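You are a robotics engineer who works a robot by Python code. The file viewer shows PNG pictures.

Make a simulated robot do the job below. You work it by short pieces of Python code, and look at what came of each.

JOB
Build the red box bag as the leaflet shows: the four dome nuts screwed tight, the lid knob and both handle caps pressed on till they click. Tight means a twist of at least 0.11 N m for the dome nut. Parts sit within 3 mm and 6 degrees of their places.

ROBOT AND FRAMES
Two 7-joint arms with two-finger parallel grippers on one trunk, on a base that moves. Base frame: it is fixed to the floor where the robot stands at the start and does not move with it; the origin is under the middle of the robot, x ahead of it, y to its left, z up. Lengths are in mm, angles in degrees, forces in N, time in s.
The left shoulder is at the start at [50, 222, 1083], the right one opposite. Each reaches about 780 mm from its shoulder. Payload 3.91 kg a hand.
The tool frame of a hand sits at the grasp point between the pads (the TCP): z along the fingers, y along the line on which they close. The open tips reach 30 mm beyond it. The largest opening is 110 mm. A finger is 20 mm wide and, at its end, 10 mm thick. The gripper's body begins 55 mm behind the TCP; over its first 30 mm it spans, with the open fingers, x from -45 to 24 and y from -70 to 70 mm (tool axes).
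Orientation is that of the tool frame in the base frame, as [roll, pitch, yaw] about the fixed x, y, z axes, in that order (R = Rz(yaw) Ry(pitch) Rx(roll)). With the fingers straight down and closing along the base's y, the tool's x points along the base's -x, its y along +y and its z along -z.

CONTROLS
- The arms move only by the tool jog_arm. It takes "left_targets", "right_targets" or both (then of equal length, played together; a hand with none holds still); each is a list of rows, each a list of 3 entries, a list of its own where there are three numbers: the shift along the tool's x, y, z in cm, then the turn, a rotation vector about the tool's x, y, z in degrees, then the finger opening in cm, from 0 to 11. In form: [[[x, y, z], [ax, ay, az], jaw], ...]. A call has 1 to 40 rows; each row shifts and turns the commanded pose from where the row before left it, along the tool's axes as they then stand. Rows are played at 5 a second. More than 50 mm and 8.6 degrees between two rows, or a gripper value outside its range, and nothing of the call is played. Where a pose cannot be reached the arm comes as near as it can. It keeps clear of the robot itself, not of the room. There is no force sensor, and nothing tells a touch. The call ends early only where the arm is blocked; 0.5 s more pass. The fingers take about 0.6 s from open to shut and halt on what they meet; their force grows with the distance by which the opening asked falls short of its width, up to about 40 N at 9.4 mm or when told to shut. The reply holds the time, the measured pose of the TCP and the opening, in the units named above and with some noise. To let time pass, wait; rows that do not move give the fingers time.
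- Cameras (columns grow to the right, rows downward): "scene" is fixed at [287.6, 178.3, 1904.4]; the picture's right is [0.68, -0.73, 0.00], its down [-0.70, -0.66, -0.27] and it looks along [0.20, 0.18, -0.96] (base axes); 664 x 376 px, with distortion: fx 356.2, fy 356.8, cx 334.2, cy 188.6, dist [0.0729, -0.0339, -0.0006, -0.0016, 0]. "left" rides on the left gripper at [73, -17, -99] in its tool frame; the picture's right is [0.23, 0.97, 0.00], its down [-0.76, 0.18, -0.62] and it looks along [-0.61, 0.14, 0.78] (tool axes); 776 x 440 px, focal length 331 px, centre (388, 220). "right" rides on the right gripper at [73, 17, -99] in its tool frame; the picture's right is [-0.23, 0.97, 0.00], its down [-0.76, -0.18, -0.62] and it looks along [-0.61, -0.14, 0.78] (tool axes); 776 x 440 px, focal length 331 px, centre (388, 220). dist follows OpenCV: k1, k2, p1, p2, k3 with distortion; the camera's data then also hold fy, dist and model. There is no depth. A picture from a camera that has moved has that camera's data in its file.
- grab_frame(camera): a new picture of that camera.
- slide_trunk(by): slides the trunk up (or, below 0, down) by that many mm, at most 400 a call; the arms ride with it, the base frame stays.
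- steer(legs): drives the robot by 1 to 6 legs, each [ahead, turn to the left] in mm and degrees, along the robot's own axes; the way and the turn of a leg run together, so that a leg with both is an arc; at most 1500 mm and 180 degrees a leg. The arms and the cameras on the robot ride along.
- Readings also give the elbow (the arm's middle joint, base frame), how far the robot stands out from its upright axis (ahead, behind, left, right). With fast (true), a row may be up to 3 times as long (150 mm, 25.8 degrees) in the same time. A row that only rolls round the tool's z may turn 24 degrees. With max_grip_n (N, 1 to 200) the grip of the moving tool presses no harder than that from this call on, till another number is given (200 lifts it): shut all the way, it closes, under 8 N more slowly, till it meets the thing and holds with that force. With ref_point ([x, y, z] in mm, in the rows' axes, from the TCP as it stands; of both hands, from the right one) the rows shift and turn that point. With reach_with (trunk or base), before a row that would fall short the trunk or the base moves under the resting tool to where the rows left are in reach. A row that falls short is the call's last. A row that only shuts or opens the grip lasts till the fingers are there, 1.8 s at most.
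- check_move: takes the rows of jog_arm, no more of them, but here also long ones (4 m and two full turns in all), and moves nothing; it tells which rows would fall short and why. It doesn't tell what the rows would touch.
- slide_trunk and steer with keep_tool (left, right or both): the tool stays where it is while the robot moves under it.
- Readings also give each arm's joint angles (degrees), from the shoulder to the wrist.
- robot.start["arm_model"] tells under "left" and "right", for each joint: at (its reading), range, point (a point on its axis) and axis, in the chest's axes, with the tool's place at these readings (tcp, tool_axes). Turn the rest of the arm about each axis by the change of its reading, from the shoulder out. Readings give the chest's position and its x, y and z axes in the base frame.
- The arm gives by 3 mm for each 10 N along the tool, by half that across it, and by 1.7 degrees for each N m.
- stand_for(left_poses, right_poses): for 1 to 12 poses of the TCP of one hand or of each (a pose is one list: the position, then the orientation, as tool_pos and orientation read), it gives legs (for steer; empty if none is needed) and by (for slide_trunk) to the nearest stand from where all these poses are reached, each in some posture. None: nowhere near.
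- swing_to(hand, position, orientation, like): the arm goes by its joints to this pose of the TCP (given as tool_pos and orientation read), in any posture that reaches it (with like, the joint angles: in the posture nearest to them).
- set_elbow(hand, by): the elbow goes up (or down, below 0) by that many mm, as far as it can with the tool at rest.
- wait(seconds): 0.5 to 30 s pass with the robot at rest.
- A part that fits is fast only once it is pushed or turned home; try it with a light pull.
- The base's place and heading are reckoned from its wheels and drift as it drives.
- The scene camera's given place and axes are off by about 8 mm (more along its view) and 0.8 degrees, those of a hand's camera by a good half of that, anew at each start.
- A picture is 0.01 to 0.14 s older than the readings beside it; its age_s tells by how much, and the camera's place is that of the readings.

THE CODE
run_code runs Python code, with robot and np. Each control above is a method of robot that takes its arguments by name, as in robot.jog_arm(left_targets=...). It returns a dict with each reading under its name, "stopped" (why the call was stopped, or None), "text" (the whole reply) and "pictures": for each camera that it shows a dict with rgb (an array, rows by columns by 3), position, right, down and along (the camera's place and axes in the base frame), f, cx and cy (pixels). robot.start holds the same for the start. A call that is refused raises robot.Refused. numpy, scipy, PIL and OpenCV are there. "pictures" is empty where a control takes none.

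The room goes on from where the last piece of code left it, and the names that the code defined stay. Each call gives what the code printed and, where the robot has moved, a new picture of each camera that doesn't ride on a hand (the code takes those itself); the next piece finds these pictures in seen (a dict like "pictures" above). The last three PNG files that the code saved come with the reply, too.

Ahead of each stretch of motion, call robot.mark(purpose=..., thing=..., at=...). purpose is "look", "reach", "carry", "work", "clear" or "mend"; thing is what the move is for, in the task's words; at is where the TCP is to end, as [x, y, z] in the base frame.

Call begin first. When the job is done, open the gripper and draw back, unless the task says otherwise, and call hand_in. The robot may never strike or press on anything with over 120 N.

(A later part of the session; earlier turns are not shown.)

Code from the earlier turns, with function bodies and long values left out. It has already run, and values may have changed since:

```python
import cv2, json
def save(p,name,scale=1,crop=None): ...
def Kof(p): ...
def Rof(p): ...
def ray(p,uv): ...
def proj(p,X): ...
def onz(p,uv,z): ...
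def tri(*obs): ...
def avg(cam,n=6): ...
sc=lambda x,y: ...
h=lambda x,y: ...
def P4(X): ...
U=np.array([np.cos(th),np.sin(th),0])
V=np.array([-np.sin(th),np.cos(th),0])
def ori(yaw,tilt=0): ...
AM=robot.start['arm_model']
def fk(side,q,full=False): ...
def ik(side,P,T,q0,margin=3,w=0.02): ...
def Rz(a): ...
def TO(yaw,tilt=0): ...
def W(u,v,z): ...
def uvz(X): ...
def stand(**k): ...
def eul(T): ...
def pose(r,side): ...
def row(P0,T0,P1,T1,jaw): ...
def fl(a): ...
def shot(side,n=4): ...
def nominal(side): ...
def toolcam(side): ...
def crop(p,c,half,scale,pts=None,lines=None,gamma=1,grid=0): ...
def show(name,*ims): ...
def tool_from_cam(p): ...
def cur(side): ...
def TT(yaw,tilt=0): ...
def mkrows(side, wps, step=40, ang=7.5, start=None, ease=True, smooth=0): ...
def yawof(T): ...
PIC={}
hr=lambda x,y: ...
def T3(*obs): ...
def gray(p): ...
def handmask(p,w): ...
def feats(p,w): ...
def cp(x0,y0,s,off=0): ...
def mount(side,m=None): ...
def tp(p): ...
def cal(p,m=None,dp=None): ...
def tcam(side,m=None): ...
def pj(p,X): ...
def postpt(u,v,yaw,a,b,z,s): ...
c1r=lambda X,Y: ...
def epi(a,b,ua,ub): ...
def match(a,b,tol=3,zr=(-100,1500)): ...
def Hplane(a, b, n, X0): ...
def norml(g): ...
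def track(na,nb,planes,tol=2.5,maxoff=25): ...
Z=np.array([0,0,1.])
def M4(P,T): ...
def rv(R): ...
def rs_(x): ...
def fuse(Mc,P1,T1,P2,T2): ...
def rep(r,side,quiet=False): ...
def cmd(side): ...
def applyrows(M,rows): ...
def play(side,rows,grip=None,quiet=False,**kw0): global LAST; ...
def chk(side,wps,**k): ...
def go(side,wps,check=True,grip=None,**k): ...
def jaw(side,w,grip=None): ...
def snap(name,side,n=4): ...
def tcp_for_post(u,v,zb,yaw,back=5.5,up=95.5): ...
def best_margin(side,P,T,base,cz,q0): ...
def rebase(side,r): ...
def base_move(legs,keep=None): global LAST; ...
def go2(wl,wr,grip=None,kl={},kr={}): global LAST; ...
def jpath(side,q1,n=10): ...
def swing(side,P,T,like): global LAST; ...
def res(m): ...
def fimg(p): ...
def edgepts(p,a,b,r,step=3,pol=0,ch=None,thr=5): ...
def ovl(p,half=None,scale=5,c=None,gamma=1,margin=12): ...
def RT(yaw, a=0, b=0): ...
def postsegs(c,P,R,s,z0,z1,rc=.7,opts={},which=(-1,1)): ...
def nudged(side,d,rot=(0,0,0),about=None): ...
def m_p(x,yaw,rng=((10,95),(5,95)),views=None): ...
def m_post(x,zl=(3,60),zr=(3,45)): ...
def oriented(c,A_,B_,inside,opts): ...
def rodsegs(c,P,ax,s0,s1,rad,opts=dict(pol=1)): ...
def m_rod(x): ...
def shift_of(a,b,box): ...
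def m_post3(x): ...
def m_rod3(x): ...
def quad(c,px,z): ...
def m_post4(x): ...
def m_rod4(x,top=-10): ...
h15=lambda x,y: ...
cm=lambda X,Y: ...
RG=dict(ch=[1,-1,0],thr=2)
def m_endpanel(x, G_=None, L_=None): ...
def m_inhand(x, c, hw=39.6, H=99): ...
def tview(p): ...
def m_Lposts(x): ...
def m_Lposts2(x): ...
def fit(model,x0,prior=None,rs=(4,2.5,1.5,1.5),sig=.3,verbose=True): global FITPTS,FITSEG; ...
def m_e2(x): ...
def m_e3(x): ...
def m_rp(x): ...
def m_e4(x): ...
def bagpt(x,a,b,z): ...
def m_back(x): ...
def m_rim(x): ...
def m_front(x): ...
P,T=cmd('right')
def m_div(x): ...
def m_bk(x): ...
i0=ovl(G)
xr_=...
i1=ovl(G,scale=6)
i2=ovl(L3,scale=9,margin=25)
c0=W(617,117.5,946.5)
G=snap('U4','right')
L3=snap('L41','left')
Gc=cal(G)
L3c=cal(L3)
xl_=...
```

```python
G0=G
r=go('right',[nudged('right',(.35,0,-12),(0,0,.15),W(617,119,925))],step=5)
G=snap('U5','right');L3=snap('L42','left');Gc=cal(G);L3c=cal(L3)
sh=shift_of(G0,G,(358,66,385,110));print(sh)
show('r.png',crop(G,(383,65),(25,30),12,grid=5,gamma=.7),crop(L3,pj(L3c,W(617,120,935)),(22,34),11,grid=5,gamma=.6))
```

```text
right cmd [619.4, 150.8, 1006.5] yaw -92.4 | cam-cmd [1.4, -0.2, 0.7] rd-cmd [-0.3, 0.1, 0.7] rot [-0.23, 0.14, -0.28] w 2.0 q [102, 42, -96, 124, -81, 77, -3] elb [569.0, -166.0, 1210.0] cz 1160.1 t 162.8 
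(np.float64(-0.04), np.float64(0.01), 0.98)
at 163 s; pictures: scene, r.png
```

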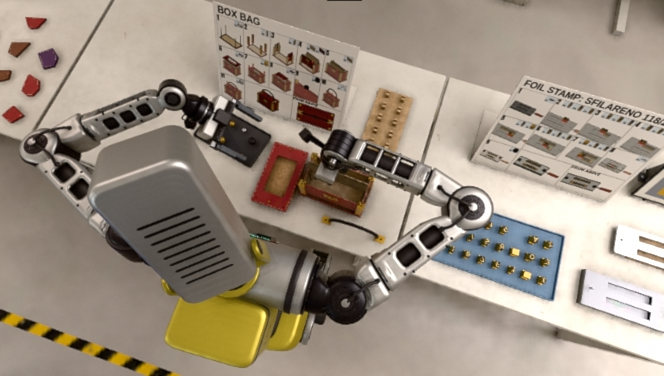

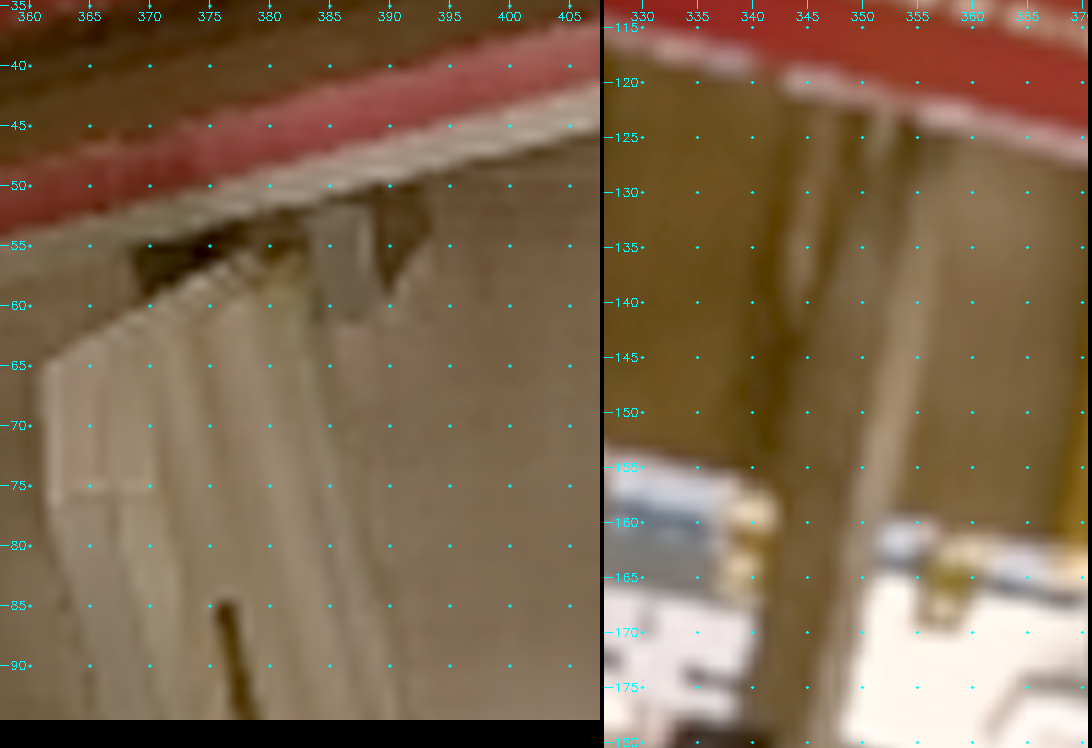

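```python
c=uvz(cmd('right')[0])
r=go('right',[(W(c[0]-.3,c[1],936),None,None,18),(W(c[0]-.3,c[1],923.5),None,None,8)])
G=snap('U6','right');print(shift_of(G0,G,(358,66,385,110)))
robot.mark(purpose='clear',thing='divider',at=fl(W(619,151,1000)))
play('right',[[[0,0,-.1],[0,0,0],2.2]],quiet=True)
P,T=cmd('right')
r=go('right',[(P+W(0,0,50),None,24,28),(W(619,165,1040),None,100)])
G=snap('U7','right');L3=snap('L43','left');Gc=cal(G);L3c=cal(L3)
save(G,'r2.png',2);show('r.png',crop(PIC['U6'],(375,85),(40,50),7,grid=10,gamma=.7),crop(L3,pj(L3c,W(617,120,935)),(70,40),6,grid=10,gamma=.6))
```

```text
right cmd [619.1, 150.8, 923.5] yaw -92.4 | cam-cmd [0.8, 0.0, 0.5] rd-cmd [0.4, -1.5, 0.9] rot [-0.13, 0.09, -0.28] w 2.0 q [94, 42, -104, 124, -94, 69, -2] elb [575.0, -161.0, 1171.0] cz 1159.3 t 164.6 
(np.float64(1.59), np.int64(12), 0.17)
right cmd [619.0, 165.0, 1040.0] yaw -92.4 | cam-cmd [0.6, -0.0, 0.1] rd-cmd [-1.9, 0.3, 1.1] rot [0.01, 0.02, 0.17] w 99.8 q [106, 40, -93, 122, -76, 79, -3] elb [572.0, -155.0, 1227.0] cz 1159.3 t 166.8
at 167 s; pictures: scene, r2.png, r.png
```

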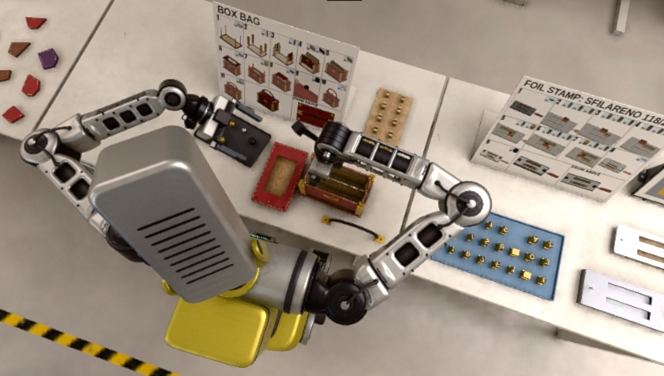

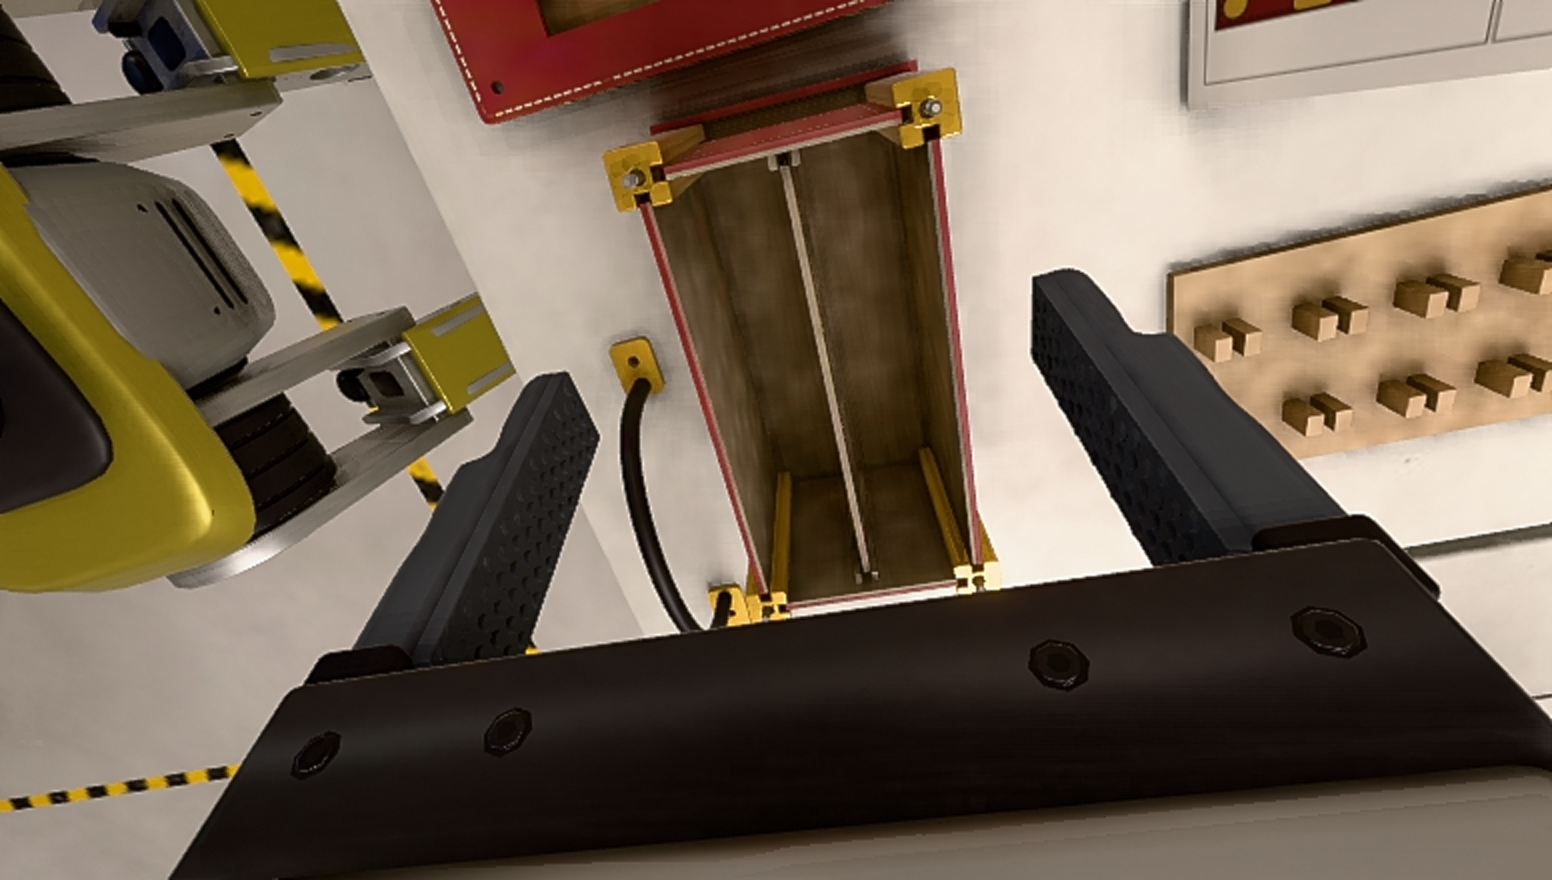

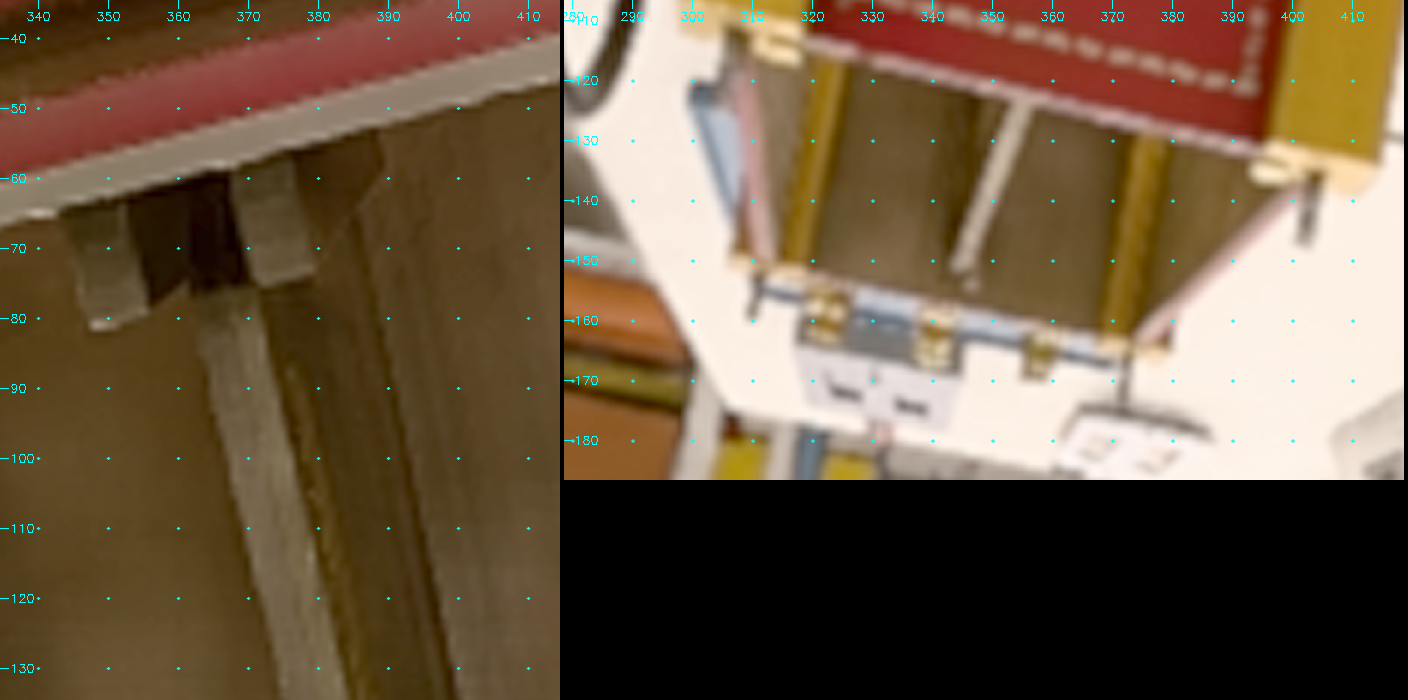

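```python
p3=cal(PIC['P3']);a_=cal(PIC['A']);r1=cal(PIC['R1']);q3=cal(PIC['Q3'])
print('holes');T3((p3,h(425,70)),(a_,hr(493,694)),(r1,hr(1014,629)));T3((p3,h(630,4)),(a_,hr(658,701)),(r1,hr(1155,692)))
print('stud top');T3((p3,h(519,41)),(a_,hr(573,692)),(r1,hr(1088,655)))
print('win');T3((p3,h(486,135)),(a_,hr(498,752)),(r1,hr(1019,676)));T3((p3,h(634,92)),(a_,hr(630,757)),(r1,hr(1129,727)))
for n,uv in dict(hNL=h(604,416),winNL=h(604,368),winNR=h(719,342),cFL=h(384,48),cNL=h(593,435)).items(): print(n,uvz(onz(p3,uv,837)))
print('NR hole now',uvz(onz(Gc,h(497,87),837)))
o=track('A','R1',[(Z,W(0,0,830),25)])
X=np.array([uvz(a[2]) for a in o]);print(X[(X[:,0]>540)&(X[:,0]<660)&(X[:,1]>275)&(X[:,1]<335)])
show('r.png',crop(PIC['P3'],h(650,300),(65,50),7,gamma=.8),crop(PIC['K3'],(760,150),(25,90),4,gamma=.7))
show('r2.png',np.rot90(crop(PIC['A'],hr(570,770),(80,55),7,gamma=.8),2))
show('l.png',np.rot90(crop(PIC['L43'],(440,25),(80,30),8,gamma=.7),2))
```

```text
holes
[688.5  344.36 838.57] [0.9, 1.1, 0.3]
[688.04 254.54 839.35] [1.1, 1.1, 0.3]
stud top
[688.36 298.89 847.48] [0.8, 0.8, 0.3]
win
[659.76 333.38 837.69] [0.8, 1.0, 0.3]
[659.51 265.13 838.2 ] [0.9, 0.7, 0.2]
hNL [508.3  345.69 837.  ]
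winNL [538.05 332.4  837.  ]
winNR [537.56 267.04 837.  ]
cFL [700.   355.96 837.  ]
cNL [497.21 357.62 837.  ]
NR hole now [508.04 255.7  837.  ]
[[657.65 331.66 840.04]]
at 167 s; pictures: r.png, r2.png, l.png
```

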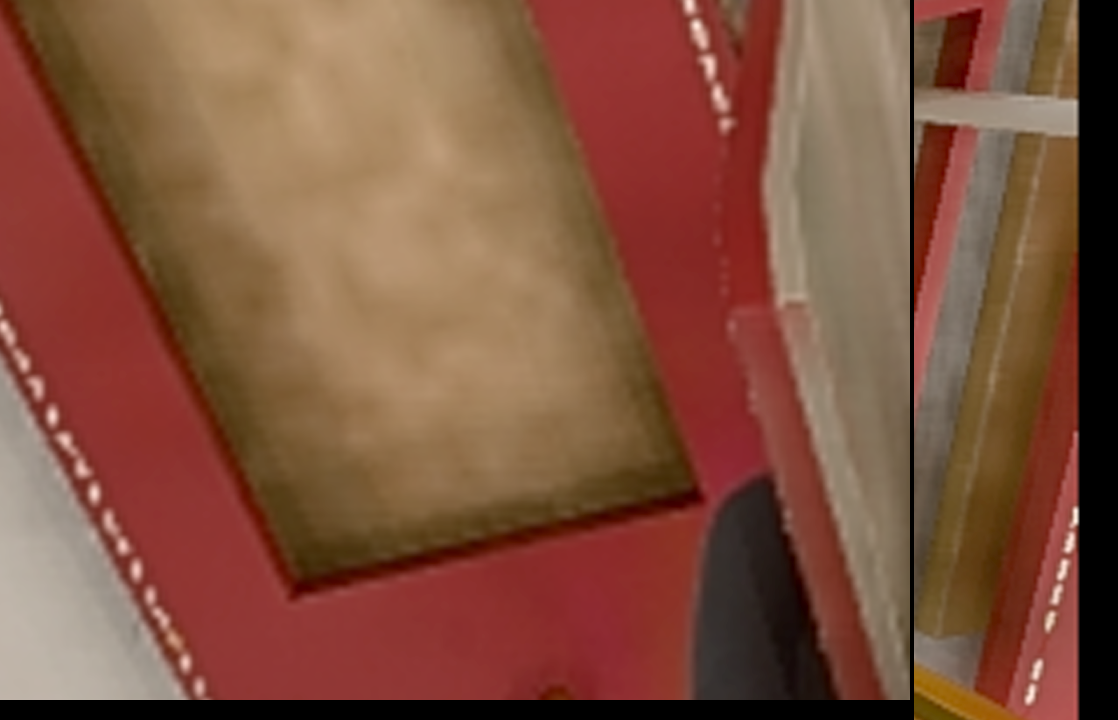

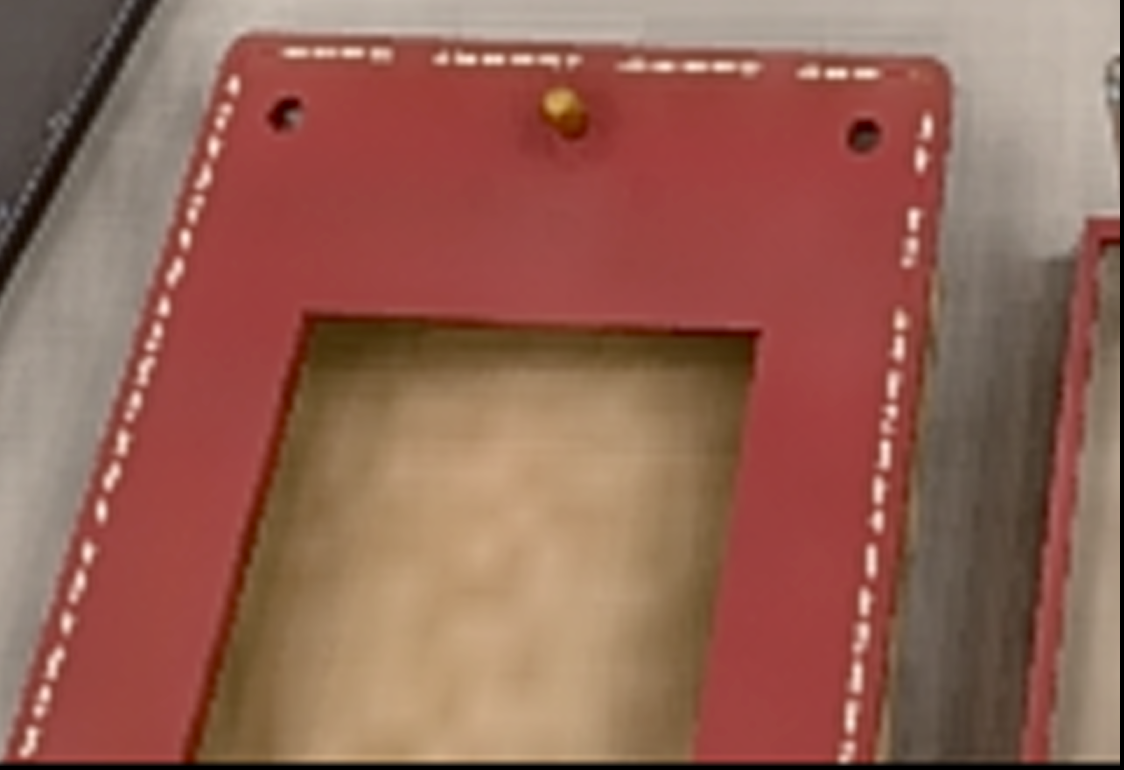

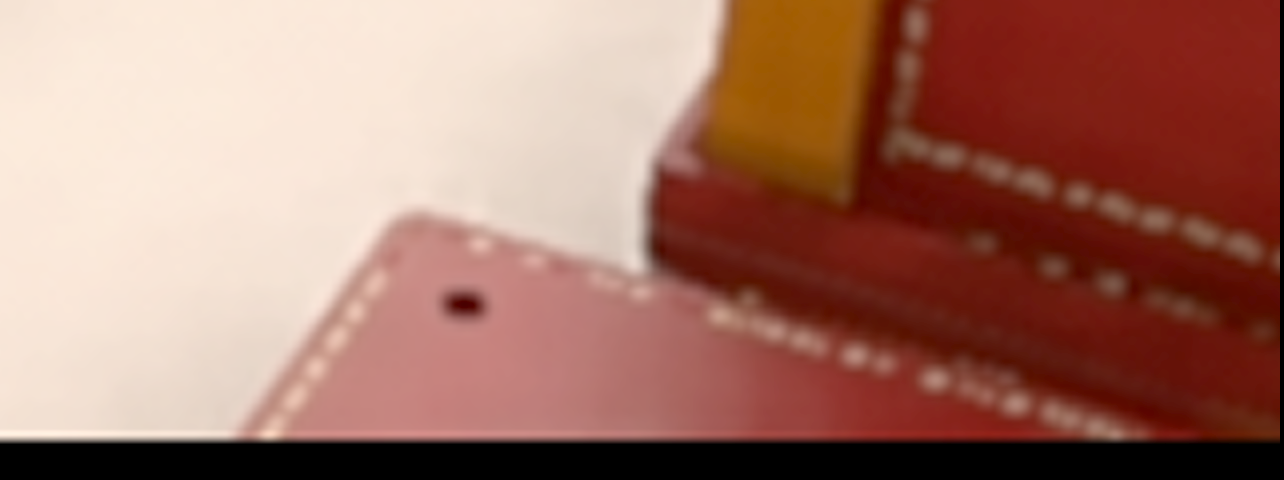

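```python
def ortho(c,u0,u1,v0,v1,z,res=1.):
    uu,vv=np.meshgrid(np.arange(u1,u0,-res),np.arange(v1,v0,-res),indexing='ij')
    X=uu[...,None]*U+vv[...,None]*V+np.array([0,0,z]);q=pj(c,X).astype(np.float32)
    return cv2.remap(c['rgb'],q[...,0],q[...,1],cv2.INTER_CUBIC)
def hp(im):
    g=im.astype(np.float32).mean(2);return cv2.GaussianBlur(g,(0,0),1)-cv2.GaussianBlur(g,(0,0),5)
for pa,pb in [('A','R1'),('P3','R1'),('P3','A')]:
    out=[]
    for z in range(818,840,2):
        a=hp(ortho(cal(PIC[pa]),600,650,278,322,z))[4:-4,4:-4];b=hp(ortho(cal(PIC[pb]),600,650,278,322,z))[4:-4,4:-4]
        out.append(round(np.corrcoef(a.ravel(),b.ravel())[0,1],2))
    print(pa,pb,dict(zip(range(818,840,2),map(float,out))))
show('r.png',*[cv2.resize(ortho(cal(PIC[n]),480,720,225,375,838,.5),None,fx=1.3,fy=1.3) for n in ['P3','Q3','R1']],crop(PIC['K3'],(755,150),(22,90),4,gamma=.7))
```

```text
A R1 {818: -0.03, 820: 0.04, 822: 0.13, 824: 0.22, 826: 0.28, 828: 0.29, 830: 0.25, 832: 0.18, 834: 0.12, 836: 0.06, 838: 0.04}
P3 R1 {818: -0.05, 820: 0.3, 822: 0.72, 824: 0.93, 826: 0.78, 828: 0.39, 830: 0.05, 832: -0.1, 834: -0.1, 836: -0.08, 838: -0.11}
P3 A {818: 0.29, 820: 0.28, 822: 0.25, 824: 0.21, 826: 0.16, 828: 0.11, 830: 0.05, 832: 0.01, 834: -0.0, 836: -0.01, 838: -0.01}
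at 167 s; pictures: r.png
```

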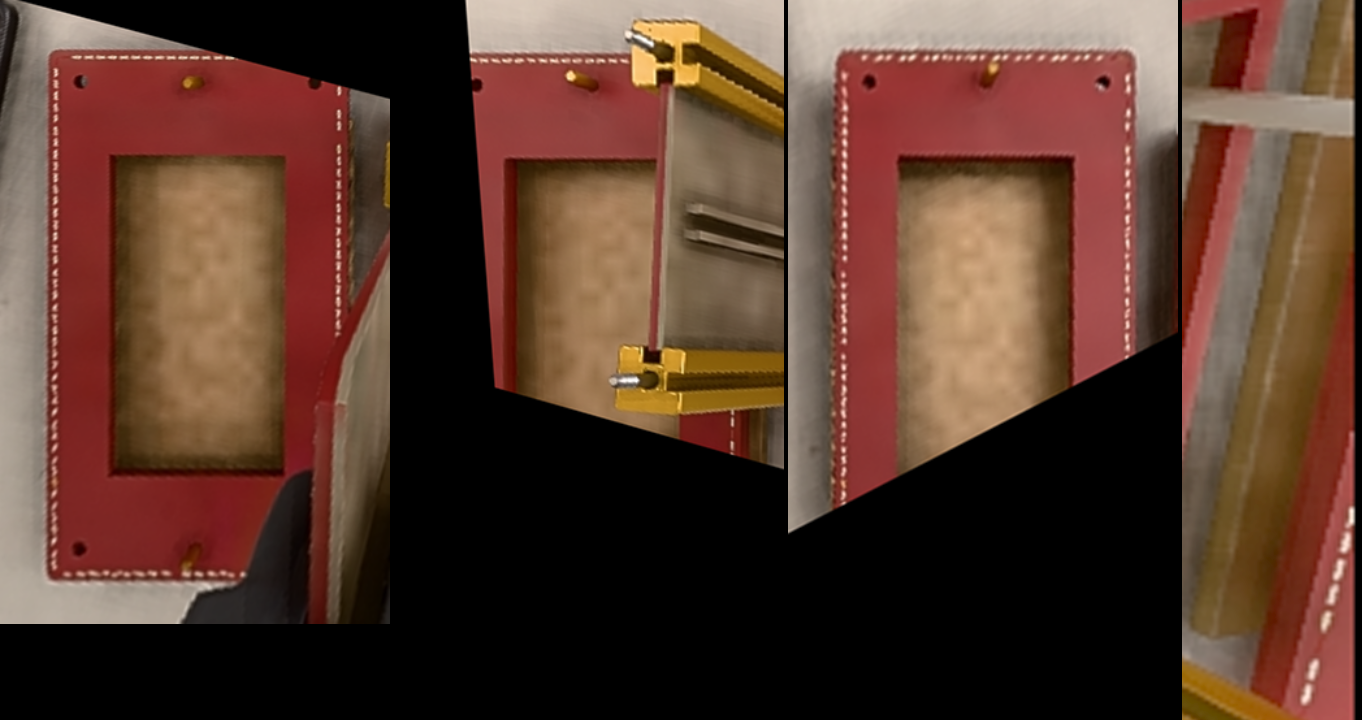

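```python
for n,o in dict(nutA=[(p3,h(339,276)),(a_,hr(258,838)),(r1,hr(837,659))],nutB=[(p3,h(164,252)),(a_,hr(147,760)),(r1,hr(759,570))],nutC=[(p3,h(62,252)),(a_,hr(71,729)),(r1,hr(709,528))],
   nutD=[(p3,h(68,116)),(a_,hr(226,646)),(r1,hr(806,510))],cap1=[(p3,h(160,103)),(a_,hr(295,659)),(r1,hr(853,540))],cap2=[(a_,hr(181,611)),(r1,hr(772,473))],knob=[(p3,h(276,143)),(a_,hr(338,709)),(r1,hr(888,592))]).items():
    print(n,end=' ');T3(*o)
show('r.png',np.rot90(crop(PIC['A'],hr(210,720),(100,75),6,gamma=.8),2))
show('r2.png',np.rot90(crop(PIC['G'],h15(110,430),(75,65),7,gamma=.9),2))
```

```text
nutA [618.49 442.22 831.  ] [0.6, 0.7, 0.2]
nutB [651.38 518.45 830.73] [0.6, 1.2, 0.4]
nutC [664.6  568.26 830.69] [0.4, 1.0, 0.5]
nutD [712.7  510.31 830.32] [0.9, 1.5, 0.6]
cap1 [706.72 468.13 828.61] [0.6, 0.9, 0.3]
cap2 [731.78 549.37 830.63] [0.5, 0.4]
knob [679.71 429.9  829.76] [0.9, 1.1, 0.4]
at 167 s; pictures: r.png, r2.png
```

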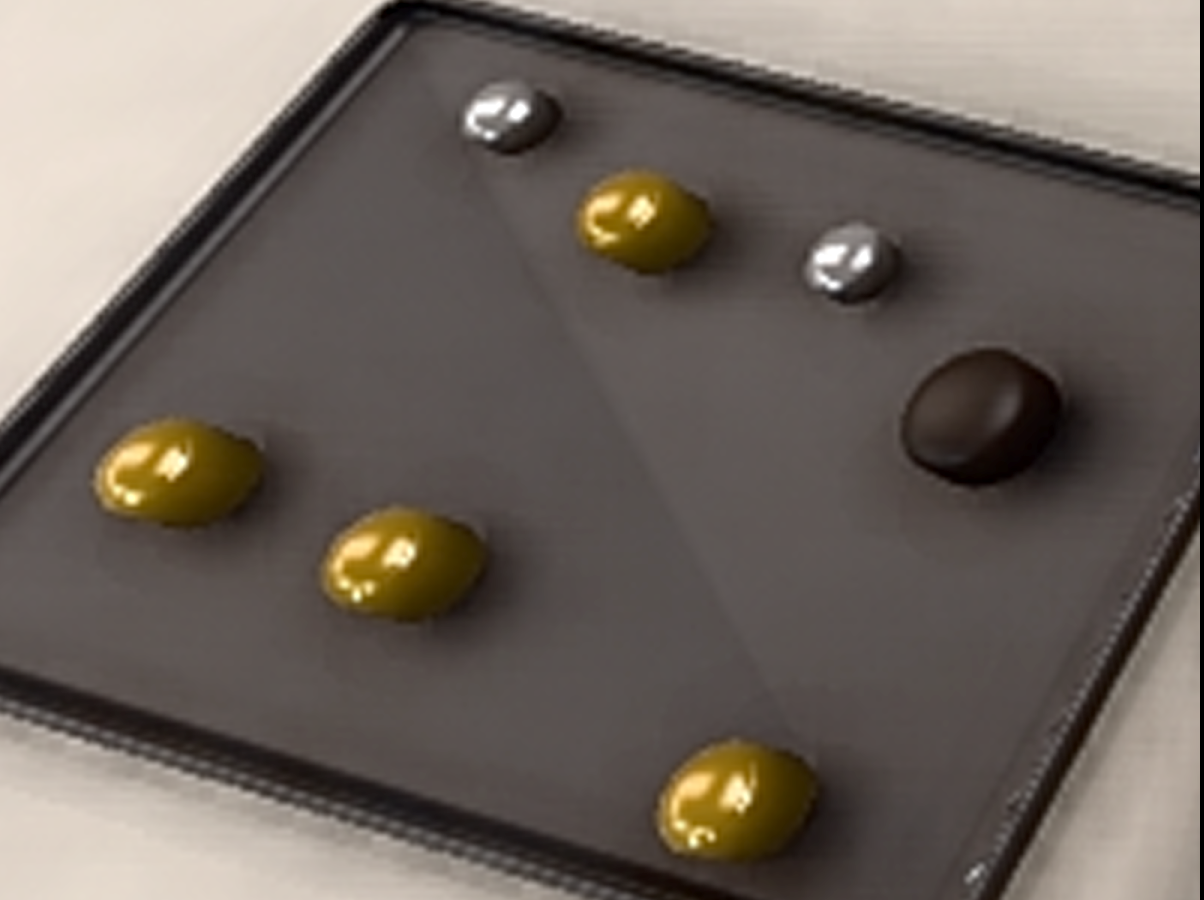

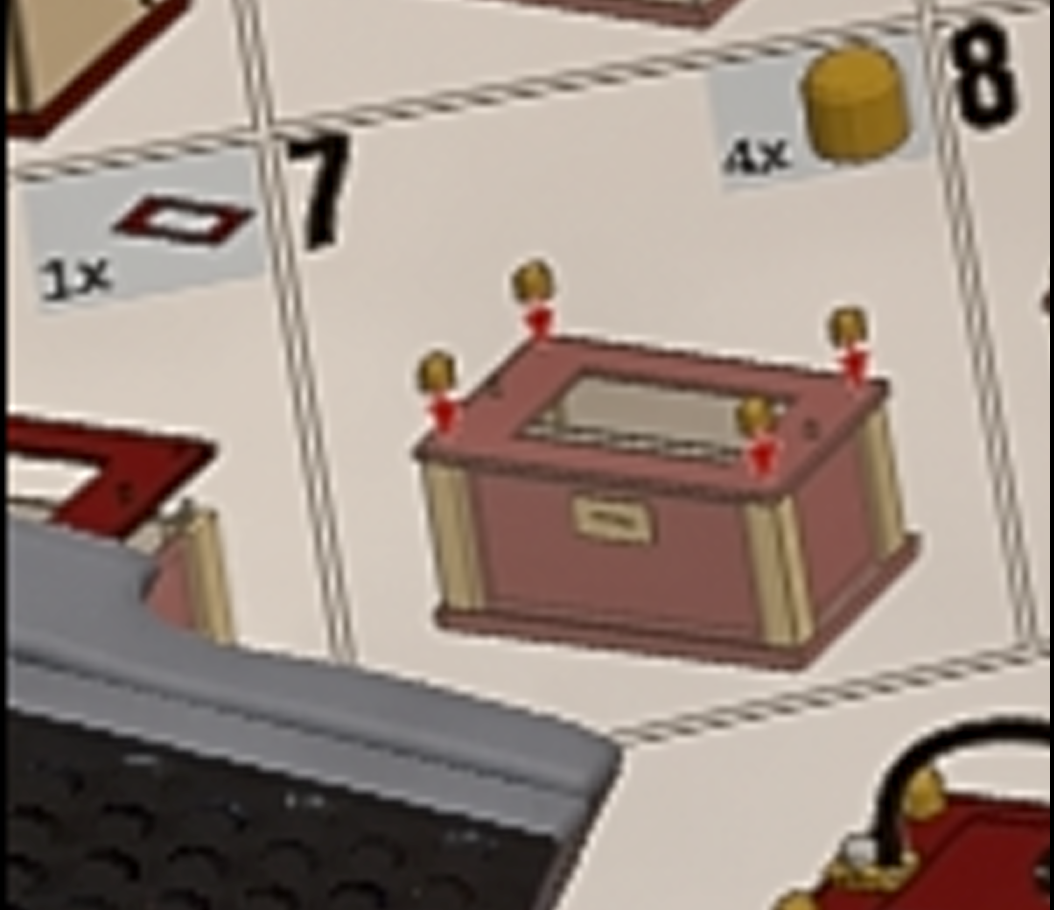

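```python
sc=avg('scene'); save(sc,'sc.png',2)
pr=snap('V0','right'); pl=snap('L44','left')
save(pr,'r.png',1.5); save(pl,'l.png',1.5)
```

```text
at 167 s; pictures: sc.png, r.png, l.png
```

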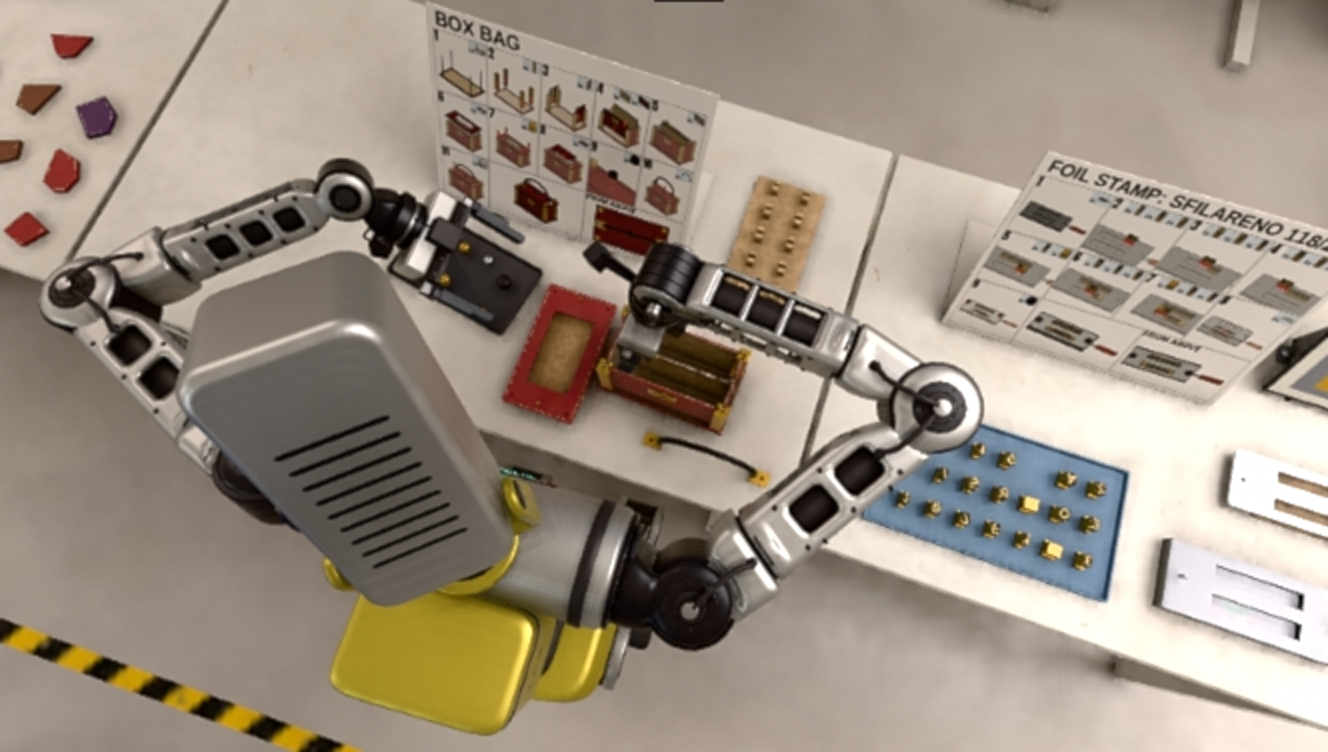

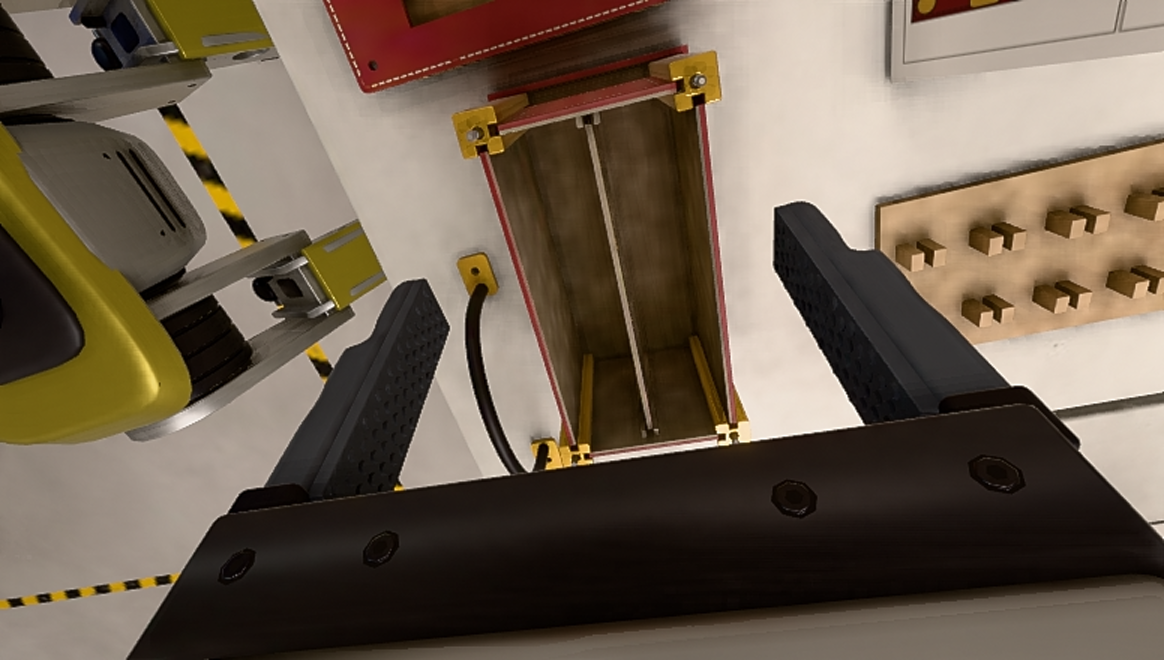

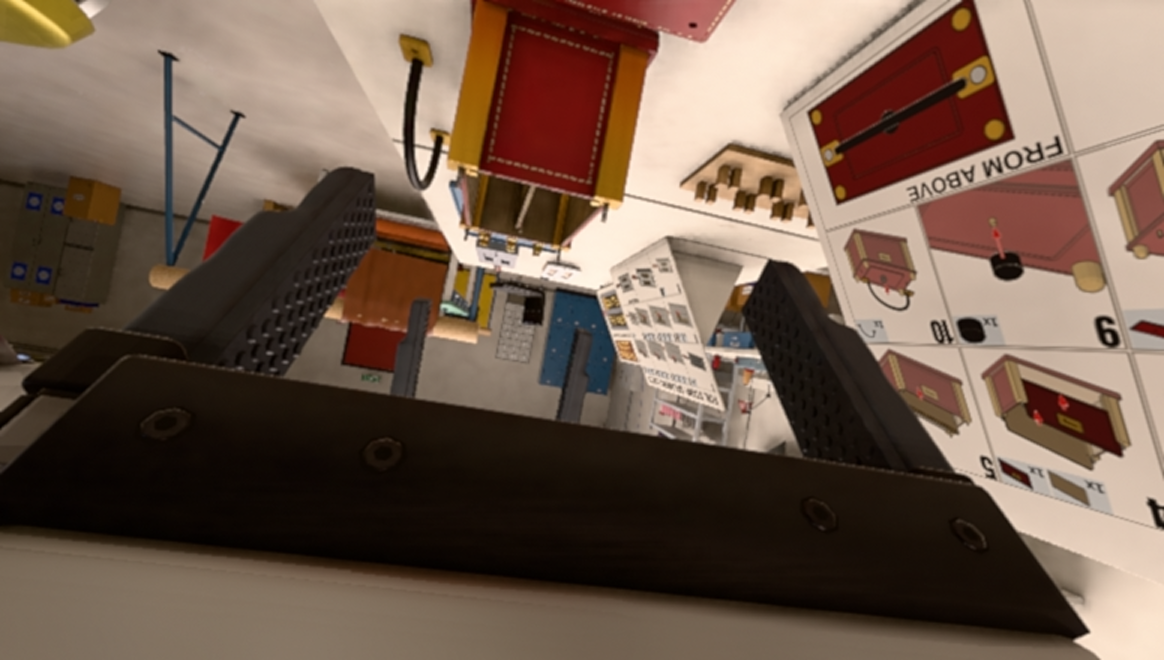

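```python
for n in ['F','G','B','M1','M2','A','R1','P3']:
    p=PIC[n]; print(n,p['side'],uvz(p['P']).round(),round(yawof(p['T']),1), uvz(p['position']).round())
show('a.png',np.vstack([np.hstack([PIC['F']['rgb'],PIC['G']['rgb']]),np.hstack([PIC['B']['rgb'],PIC['M2']['rgb']])]))
show('b.png',np.vstack([np.hstack([PIC['A']['rgb'],PIC['R1']['rgb']]),np.hstack([PIC['P3']['rgb'],PIC['M1']['rgb']])]))
```

```text
F right [ 801.  132. 1073.] -0.9 [ 694.  152. 1132.]
G right [ 659.  214. 1055.] -1.0 [ 551.  234. 1115.]
B right [ 983.   70. 1076.] -0.4 [ 880.   89. 1145.]
M1 right [ 841.   84. 1050.] 7.1 [ 751.   88. 1135.]
M2 right [1051.  113.  972.] 7.1 [ 941.  117. 1027.]
A right [ 659.  197. 1110.] 15.1 [ 585.  193. 1210.]
R1 right [ 527.  448. 1170.] 40.3 [ 460.  413. 1269.]
P3 right [ 622.  207. 1047.] 178.1 [ 695.  187. 1146.]
(side, wps, step=40, ang=7.5, start=None, ease=True, smooth=0)
at 167 s; pictures: a.png, b.png
```

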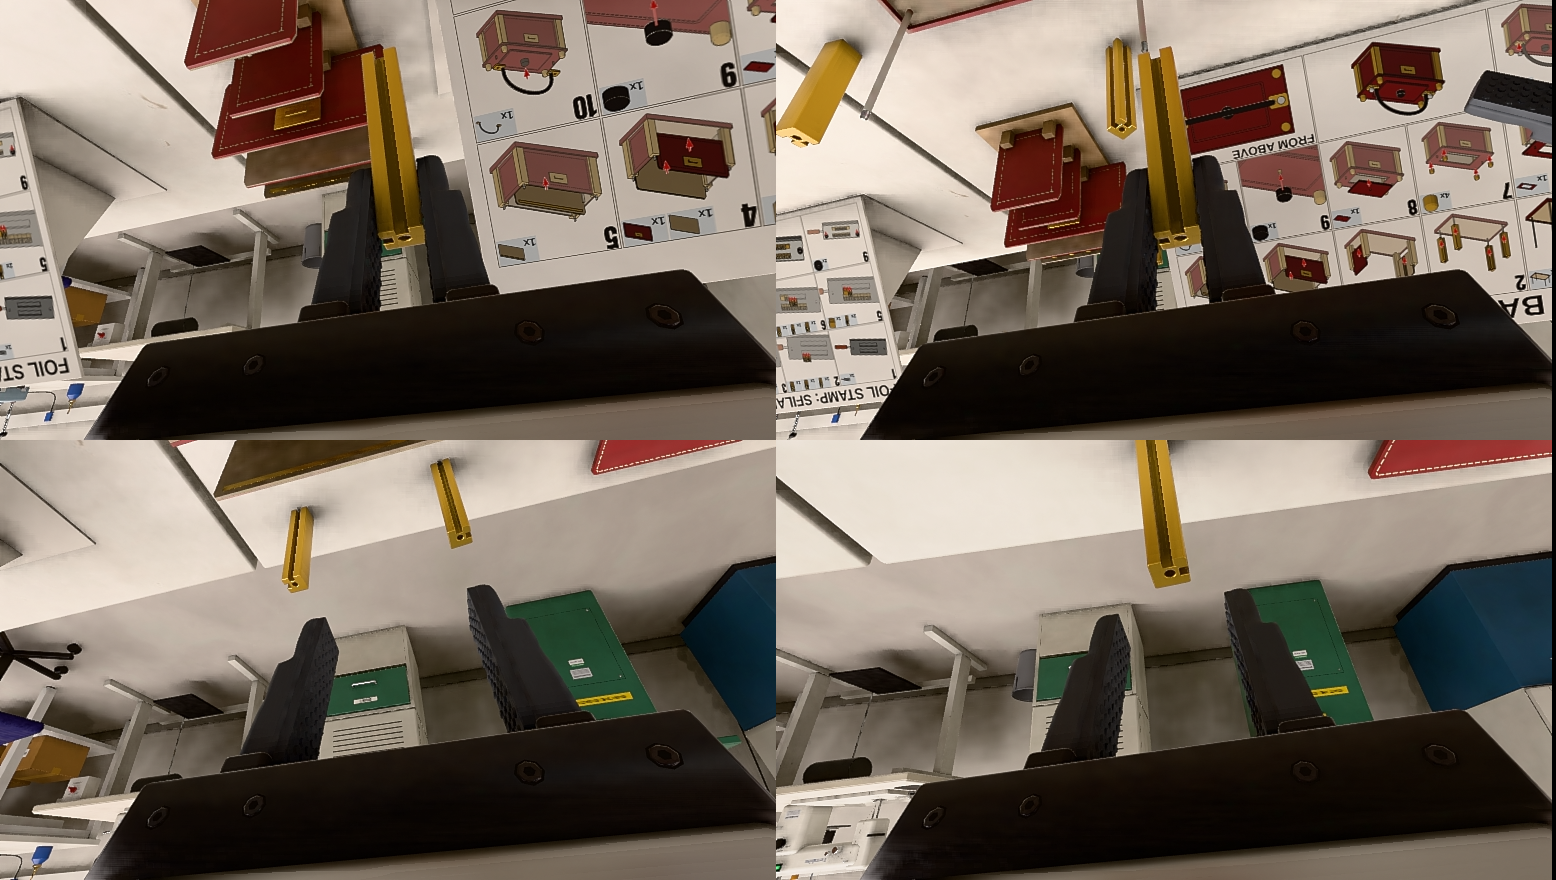

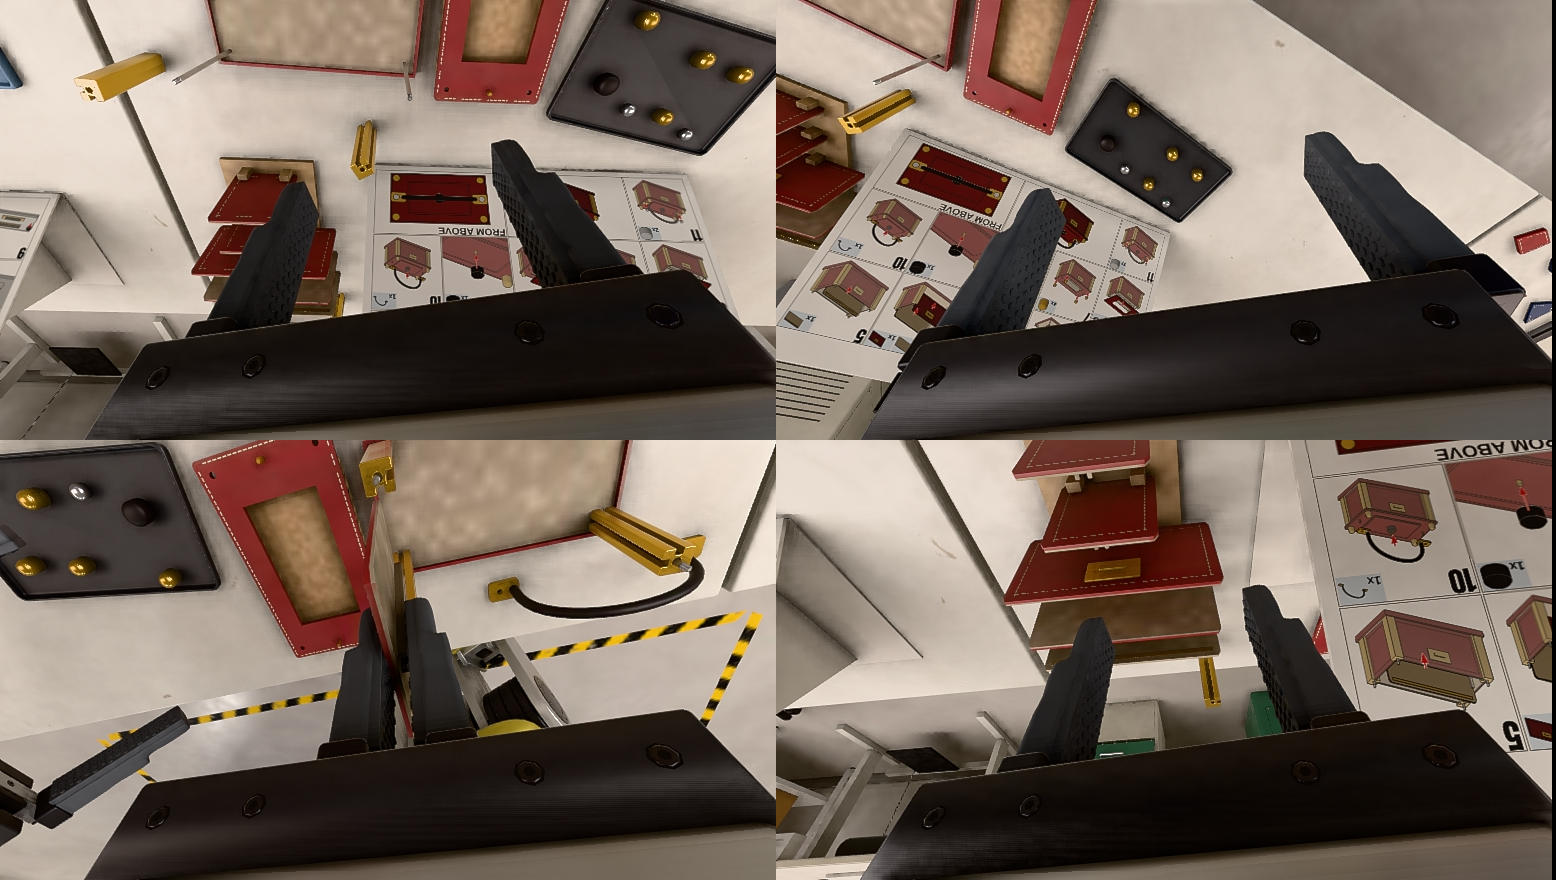

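```python
ql=np.array(LAST['left_joint angles']);qr=np.array(LAST['right_joint angles']);print(ql,qr,AM['left']['range'],AM['right']['range'])
B0=(270.6,226,3.3);cz=LAST['chest position'][2]
q=ql
for nm,P,y in [('C',W(664.6,568.3,930),0),('C',W(664.6,568.3,930),100),('C',W(664.6,568.3,856),100),('D',W(712.7,510.3,856),100),('A',W(618.5,442.2,856),100),('FL',W(666,207.5,967),100),('NL',W(576.5,211.5,967),100),('NR',W(568.7,31.7,967),100),('FR',W(658.5,28.5,967),100)]:
    o=best_margin('left',P,TT(y),B0,cz,q);q=np.array(o[0],float);print(nm,y,o)
wl=[(W(640,500,1020),TT(-75,35),90),(W(655,560,980),TT(10,10),60),(W(664.6,568.3,925),TT(100,0),36)]
wr=[(W(665,280,1005),TT(-91,-3),75,12),(W(680,299.4,915),TT(-90.35,0),64,15)]
for s,w in [('left',wl),('right',wr)]:
    rows,t=chk(s,w,smooth=1);print(s,len(rows),t)
```

```text
[ 74.5  69.1 -76.7 117.7 123.9 -57.8 -55.4] [106.2  39.6 -93.4 122.  -75.6  79.3  -2.6] [[-66.0, 170.0], [-23.0, 147.0], [-147.0, 147.0], [2.0, 144.0], [-164.0, 164.0], [-115.0, 115.0], [-172.0, 172.0]] [[-66.0, 170.0], [-23.0, 147.0], [-147.0, 147.0], [2.0, 144.0], [-164.0, 164.0], [-115.0, 115.0], [-172.0, 172.0]]
C 0 ([81, 68, -87, 108, 85, -86, 37], 29, 6, np.float64(0.0), [423, 725, 1140])
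C 100 ([80, 67, -85, 108, 85, -87, 137], 28, 6, np.float64(0.0), [423, 725, 1138])
C 100 ([72, 65, -89, 104, 79, -77, 137], 35, 7, np.float64(0.0), [429, 720, 1116])
D 100 ([74, 52, -89, 95, 79, -79, 141], 31, 7, np.float64(0.0), [488, 682, 1103])
A 100 ([48, 50, -64, 119, 64, -95, 158], 14, 7, np.float64(0.0), [452, 678, 1030])
FL 100 ([89, 8, -89, 93, 89, -91, 181], -9, 7, np.float64(0.0), [603, 489, 1154])
NL 100 ([89, 10, -89, 112, 89, -91, 199], -27, 7, np.float64(0.0), [602, 499, 1153])
NR 100 ([88, -25, -89, 73, 88, -91, 195], -23, 7, np.float64(0.0), [576, 320, 1151])
FR 100 ([89, -29, -89, 49, 89, -90, 175], -6, 2, np.float64(0.0), [566, 302, 1156])
left 28 every row is in reach
right 19 every row is in reach
at 167 s; pictures: scene
```

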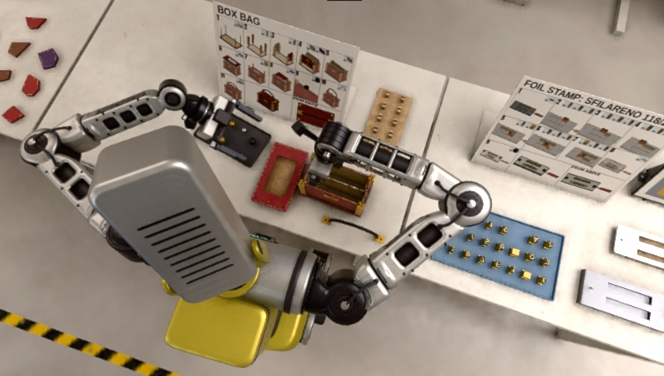

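```python
for hd in [3.3,-5,-12,-20]:
  for cz in [1060,1159,1235]:
    out=[]
    for nm,P,y in [('FR',W(658.5,28.5,967),-80),('NR',W(568.7,31.7,967),-80),('C',W(664.6,568.3,856),-30),('D',W(712.7,510.3,856),-30)]:
        best=None
        for q0 in ([89,0,-89,70,89,-90,0],[60,10,-50,70,60,-90,0],[110,10,-120,70,110,-90,0]):
            o=best_margin('left',P,TT(y),(270.6,226,hd),cz,np.array(q0,float))
            if o[3]<1 and (best is None or o[1]>best[1]): best=o
        out.append((nm,best[0],best[1],best[2]) if best else (nm,None))
    print(hd,cz,out)
print({k:v for k,v in LAST.items() if 'stand' in k or 'robot' in k})
```

```text
3.3 1060 [('FR', [109, -31, -94, 44, 111, -92, -8], -8, 2), ('NR', [112, -25, -90, 70, 112, -88, 11], -2, 2), ('C', [87, 68, -90, 108, 88, -88, 7], 27, 6), ('D', [88, 54, -89, 99, 88, -89, 12], 26, 6)]
3.3 1159 [('FR', [90, -29, -90, 49, 90, -90, -5], -6, 2), ('NR', [90, -25, -90, 73, 90, -90, 15], -2, 2), ('C', [44, 61, -53, 104, 69, -90, 3], 25, 6), ('D', [78, 51, -95, 95, 81, -77, 12], 38, 6)]
3.3 1235 [('FR', [77, -30, -90, 46, 77, -87, -7], -7, 2), ('NR', [73, -25, -91, 71, 74, -91, 13], -2, 2), ('C', [34, 55, -51, 96, 60, -83, -1], 32, 6), ('D', [71, 47, -98, 87, 77, -67, 11], 48, 6)]
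-5 1060 [('FR', [108, -18, -94, 58, 109, -91, 1], 5, 2), ('NR', [111, -16, -91, 78, 112, -88, 18], 7, 2), ('C', [88, 82, -90, 115, 89, -88, 8], 27, 6), ('D', [87, 68, -90, 107, 88, -88, 15], 27, 6)]
-5 1159 [('FR', [90, -17, -90, 62, 90, -90, 4], 6, 2), ('NR', [90, -16, -90, 81, 90, -90, 22], 7, 2), ('C', [78, 79, -98, 111, 80, -72, 9], 33, 4), ('D', [44, 61, -53, 103, 69, -90, 11], 25, 6)]
-5 1235 [('FR', [78, -18, -90, 59, 78, -87, 2], 5, 2), ('NR', [74, -16, -91, 79, 75, -91, 20], 7, 2), ('C', [70, 73, -103, 103, 75, -60, 10], 41, 4), ('D', [33, 54, -49, 96, 60, -84, 6], 31, 6)]
-12 1060 [('FR', [108, -8, -94, 68, 109, -91, 7], 15, 2), ('NR', [109, -8, -90, 85, 109, -89, 25], 15, 2), ('C', [88, 95, -91, 120, 89, -87, 7], 24, 4), ('D', [87, 80, -90, 113, 89, -88, 15], 27, 6)]
-12 1159 [('FR', [88, -7, -88, 71, 88, -91, 10], 16, 2), ('NR', [89, -8, -90, 88, 89, -90, 28], 15, 2), ('C', [77, 90, -101, 115, 80, -69, 9], 29, 4), ('D', [78, 77, -98, 109, 80, -72, 16], 35, 4)]
-12 1235 [('FR', [78, -8, -90, 69, 78, -87, 9], 15, 2), ('NR', [75, -8, -91, 86, 76, -90, 26], 15, 2), ('C', [69, 83, -106, 108, 75, -56, 11], 36, 4), ('D', [69, 71, -102, 101, 76, -61, 17], 43, 4)]
-20 1060 [('FR', [108, 3, -95, 78, 108, -90, 14], 25, 6), ('NR', [108, 1, -90, 92, 108, -90, 31], 24, 2), ('C', [87, 109, -91, 124, 89, -87, 5], 20, 4), ('D', [88, 94, -91, 119, 89, -87, 15], 25, 4)]
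-20 1159 [('FR', [90, 4, -90, 81, 90, -90, 17], 25, 6), ('NR', [90, 1, -90, 95, 90, -90, 34], 24, 2), ('C', [77, 104, -103, 119, 79, -66, 7], 25, 4), ('D', [78, 90, -100, 114, 80, -69, 16], 30, 4)]
-20 1235 [('FR', [78, 4, -89, 79, 78, -88, 16], 27, 2), ('NR', [76, 1, -90, 93, 76, -90, 32], 24, 2), ('C', [69, 95, -111, 111, 74, -51, 12], 33, 4), ('D', [69, 83, -106, 107, 75, -56, 19], 37, 4)]
{'robot x, y, heading': [154.2, 317.1, 27.5], 'stands out': [445.0, 293.0, 559.0, 456.0]}
at 167 s; pictures: none, as the robot has not moved
```

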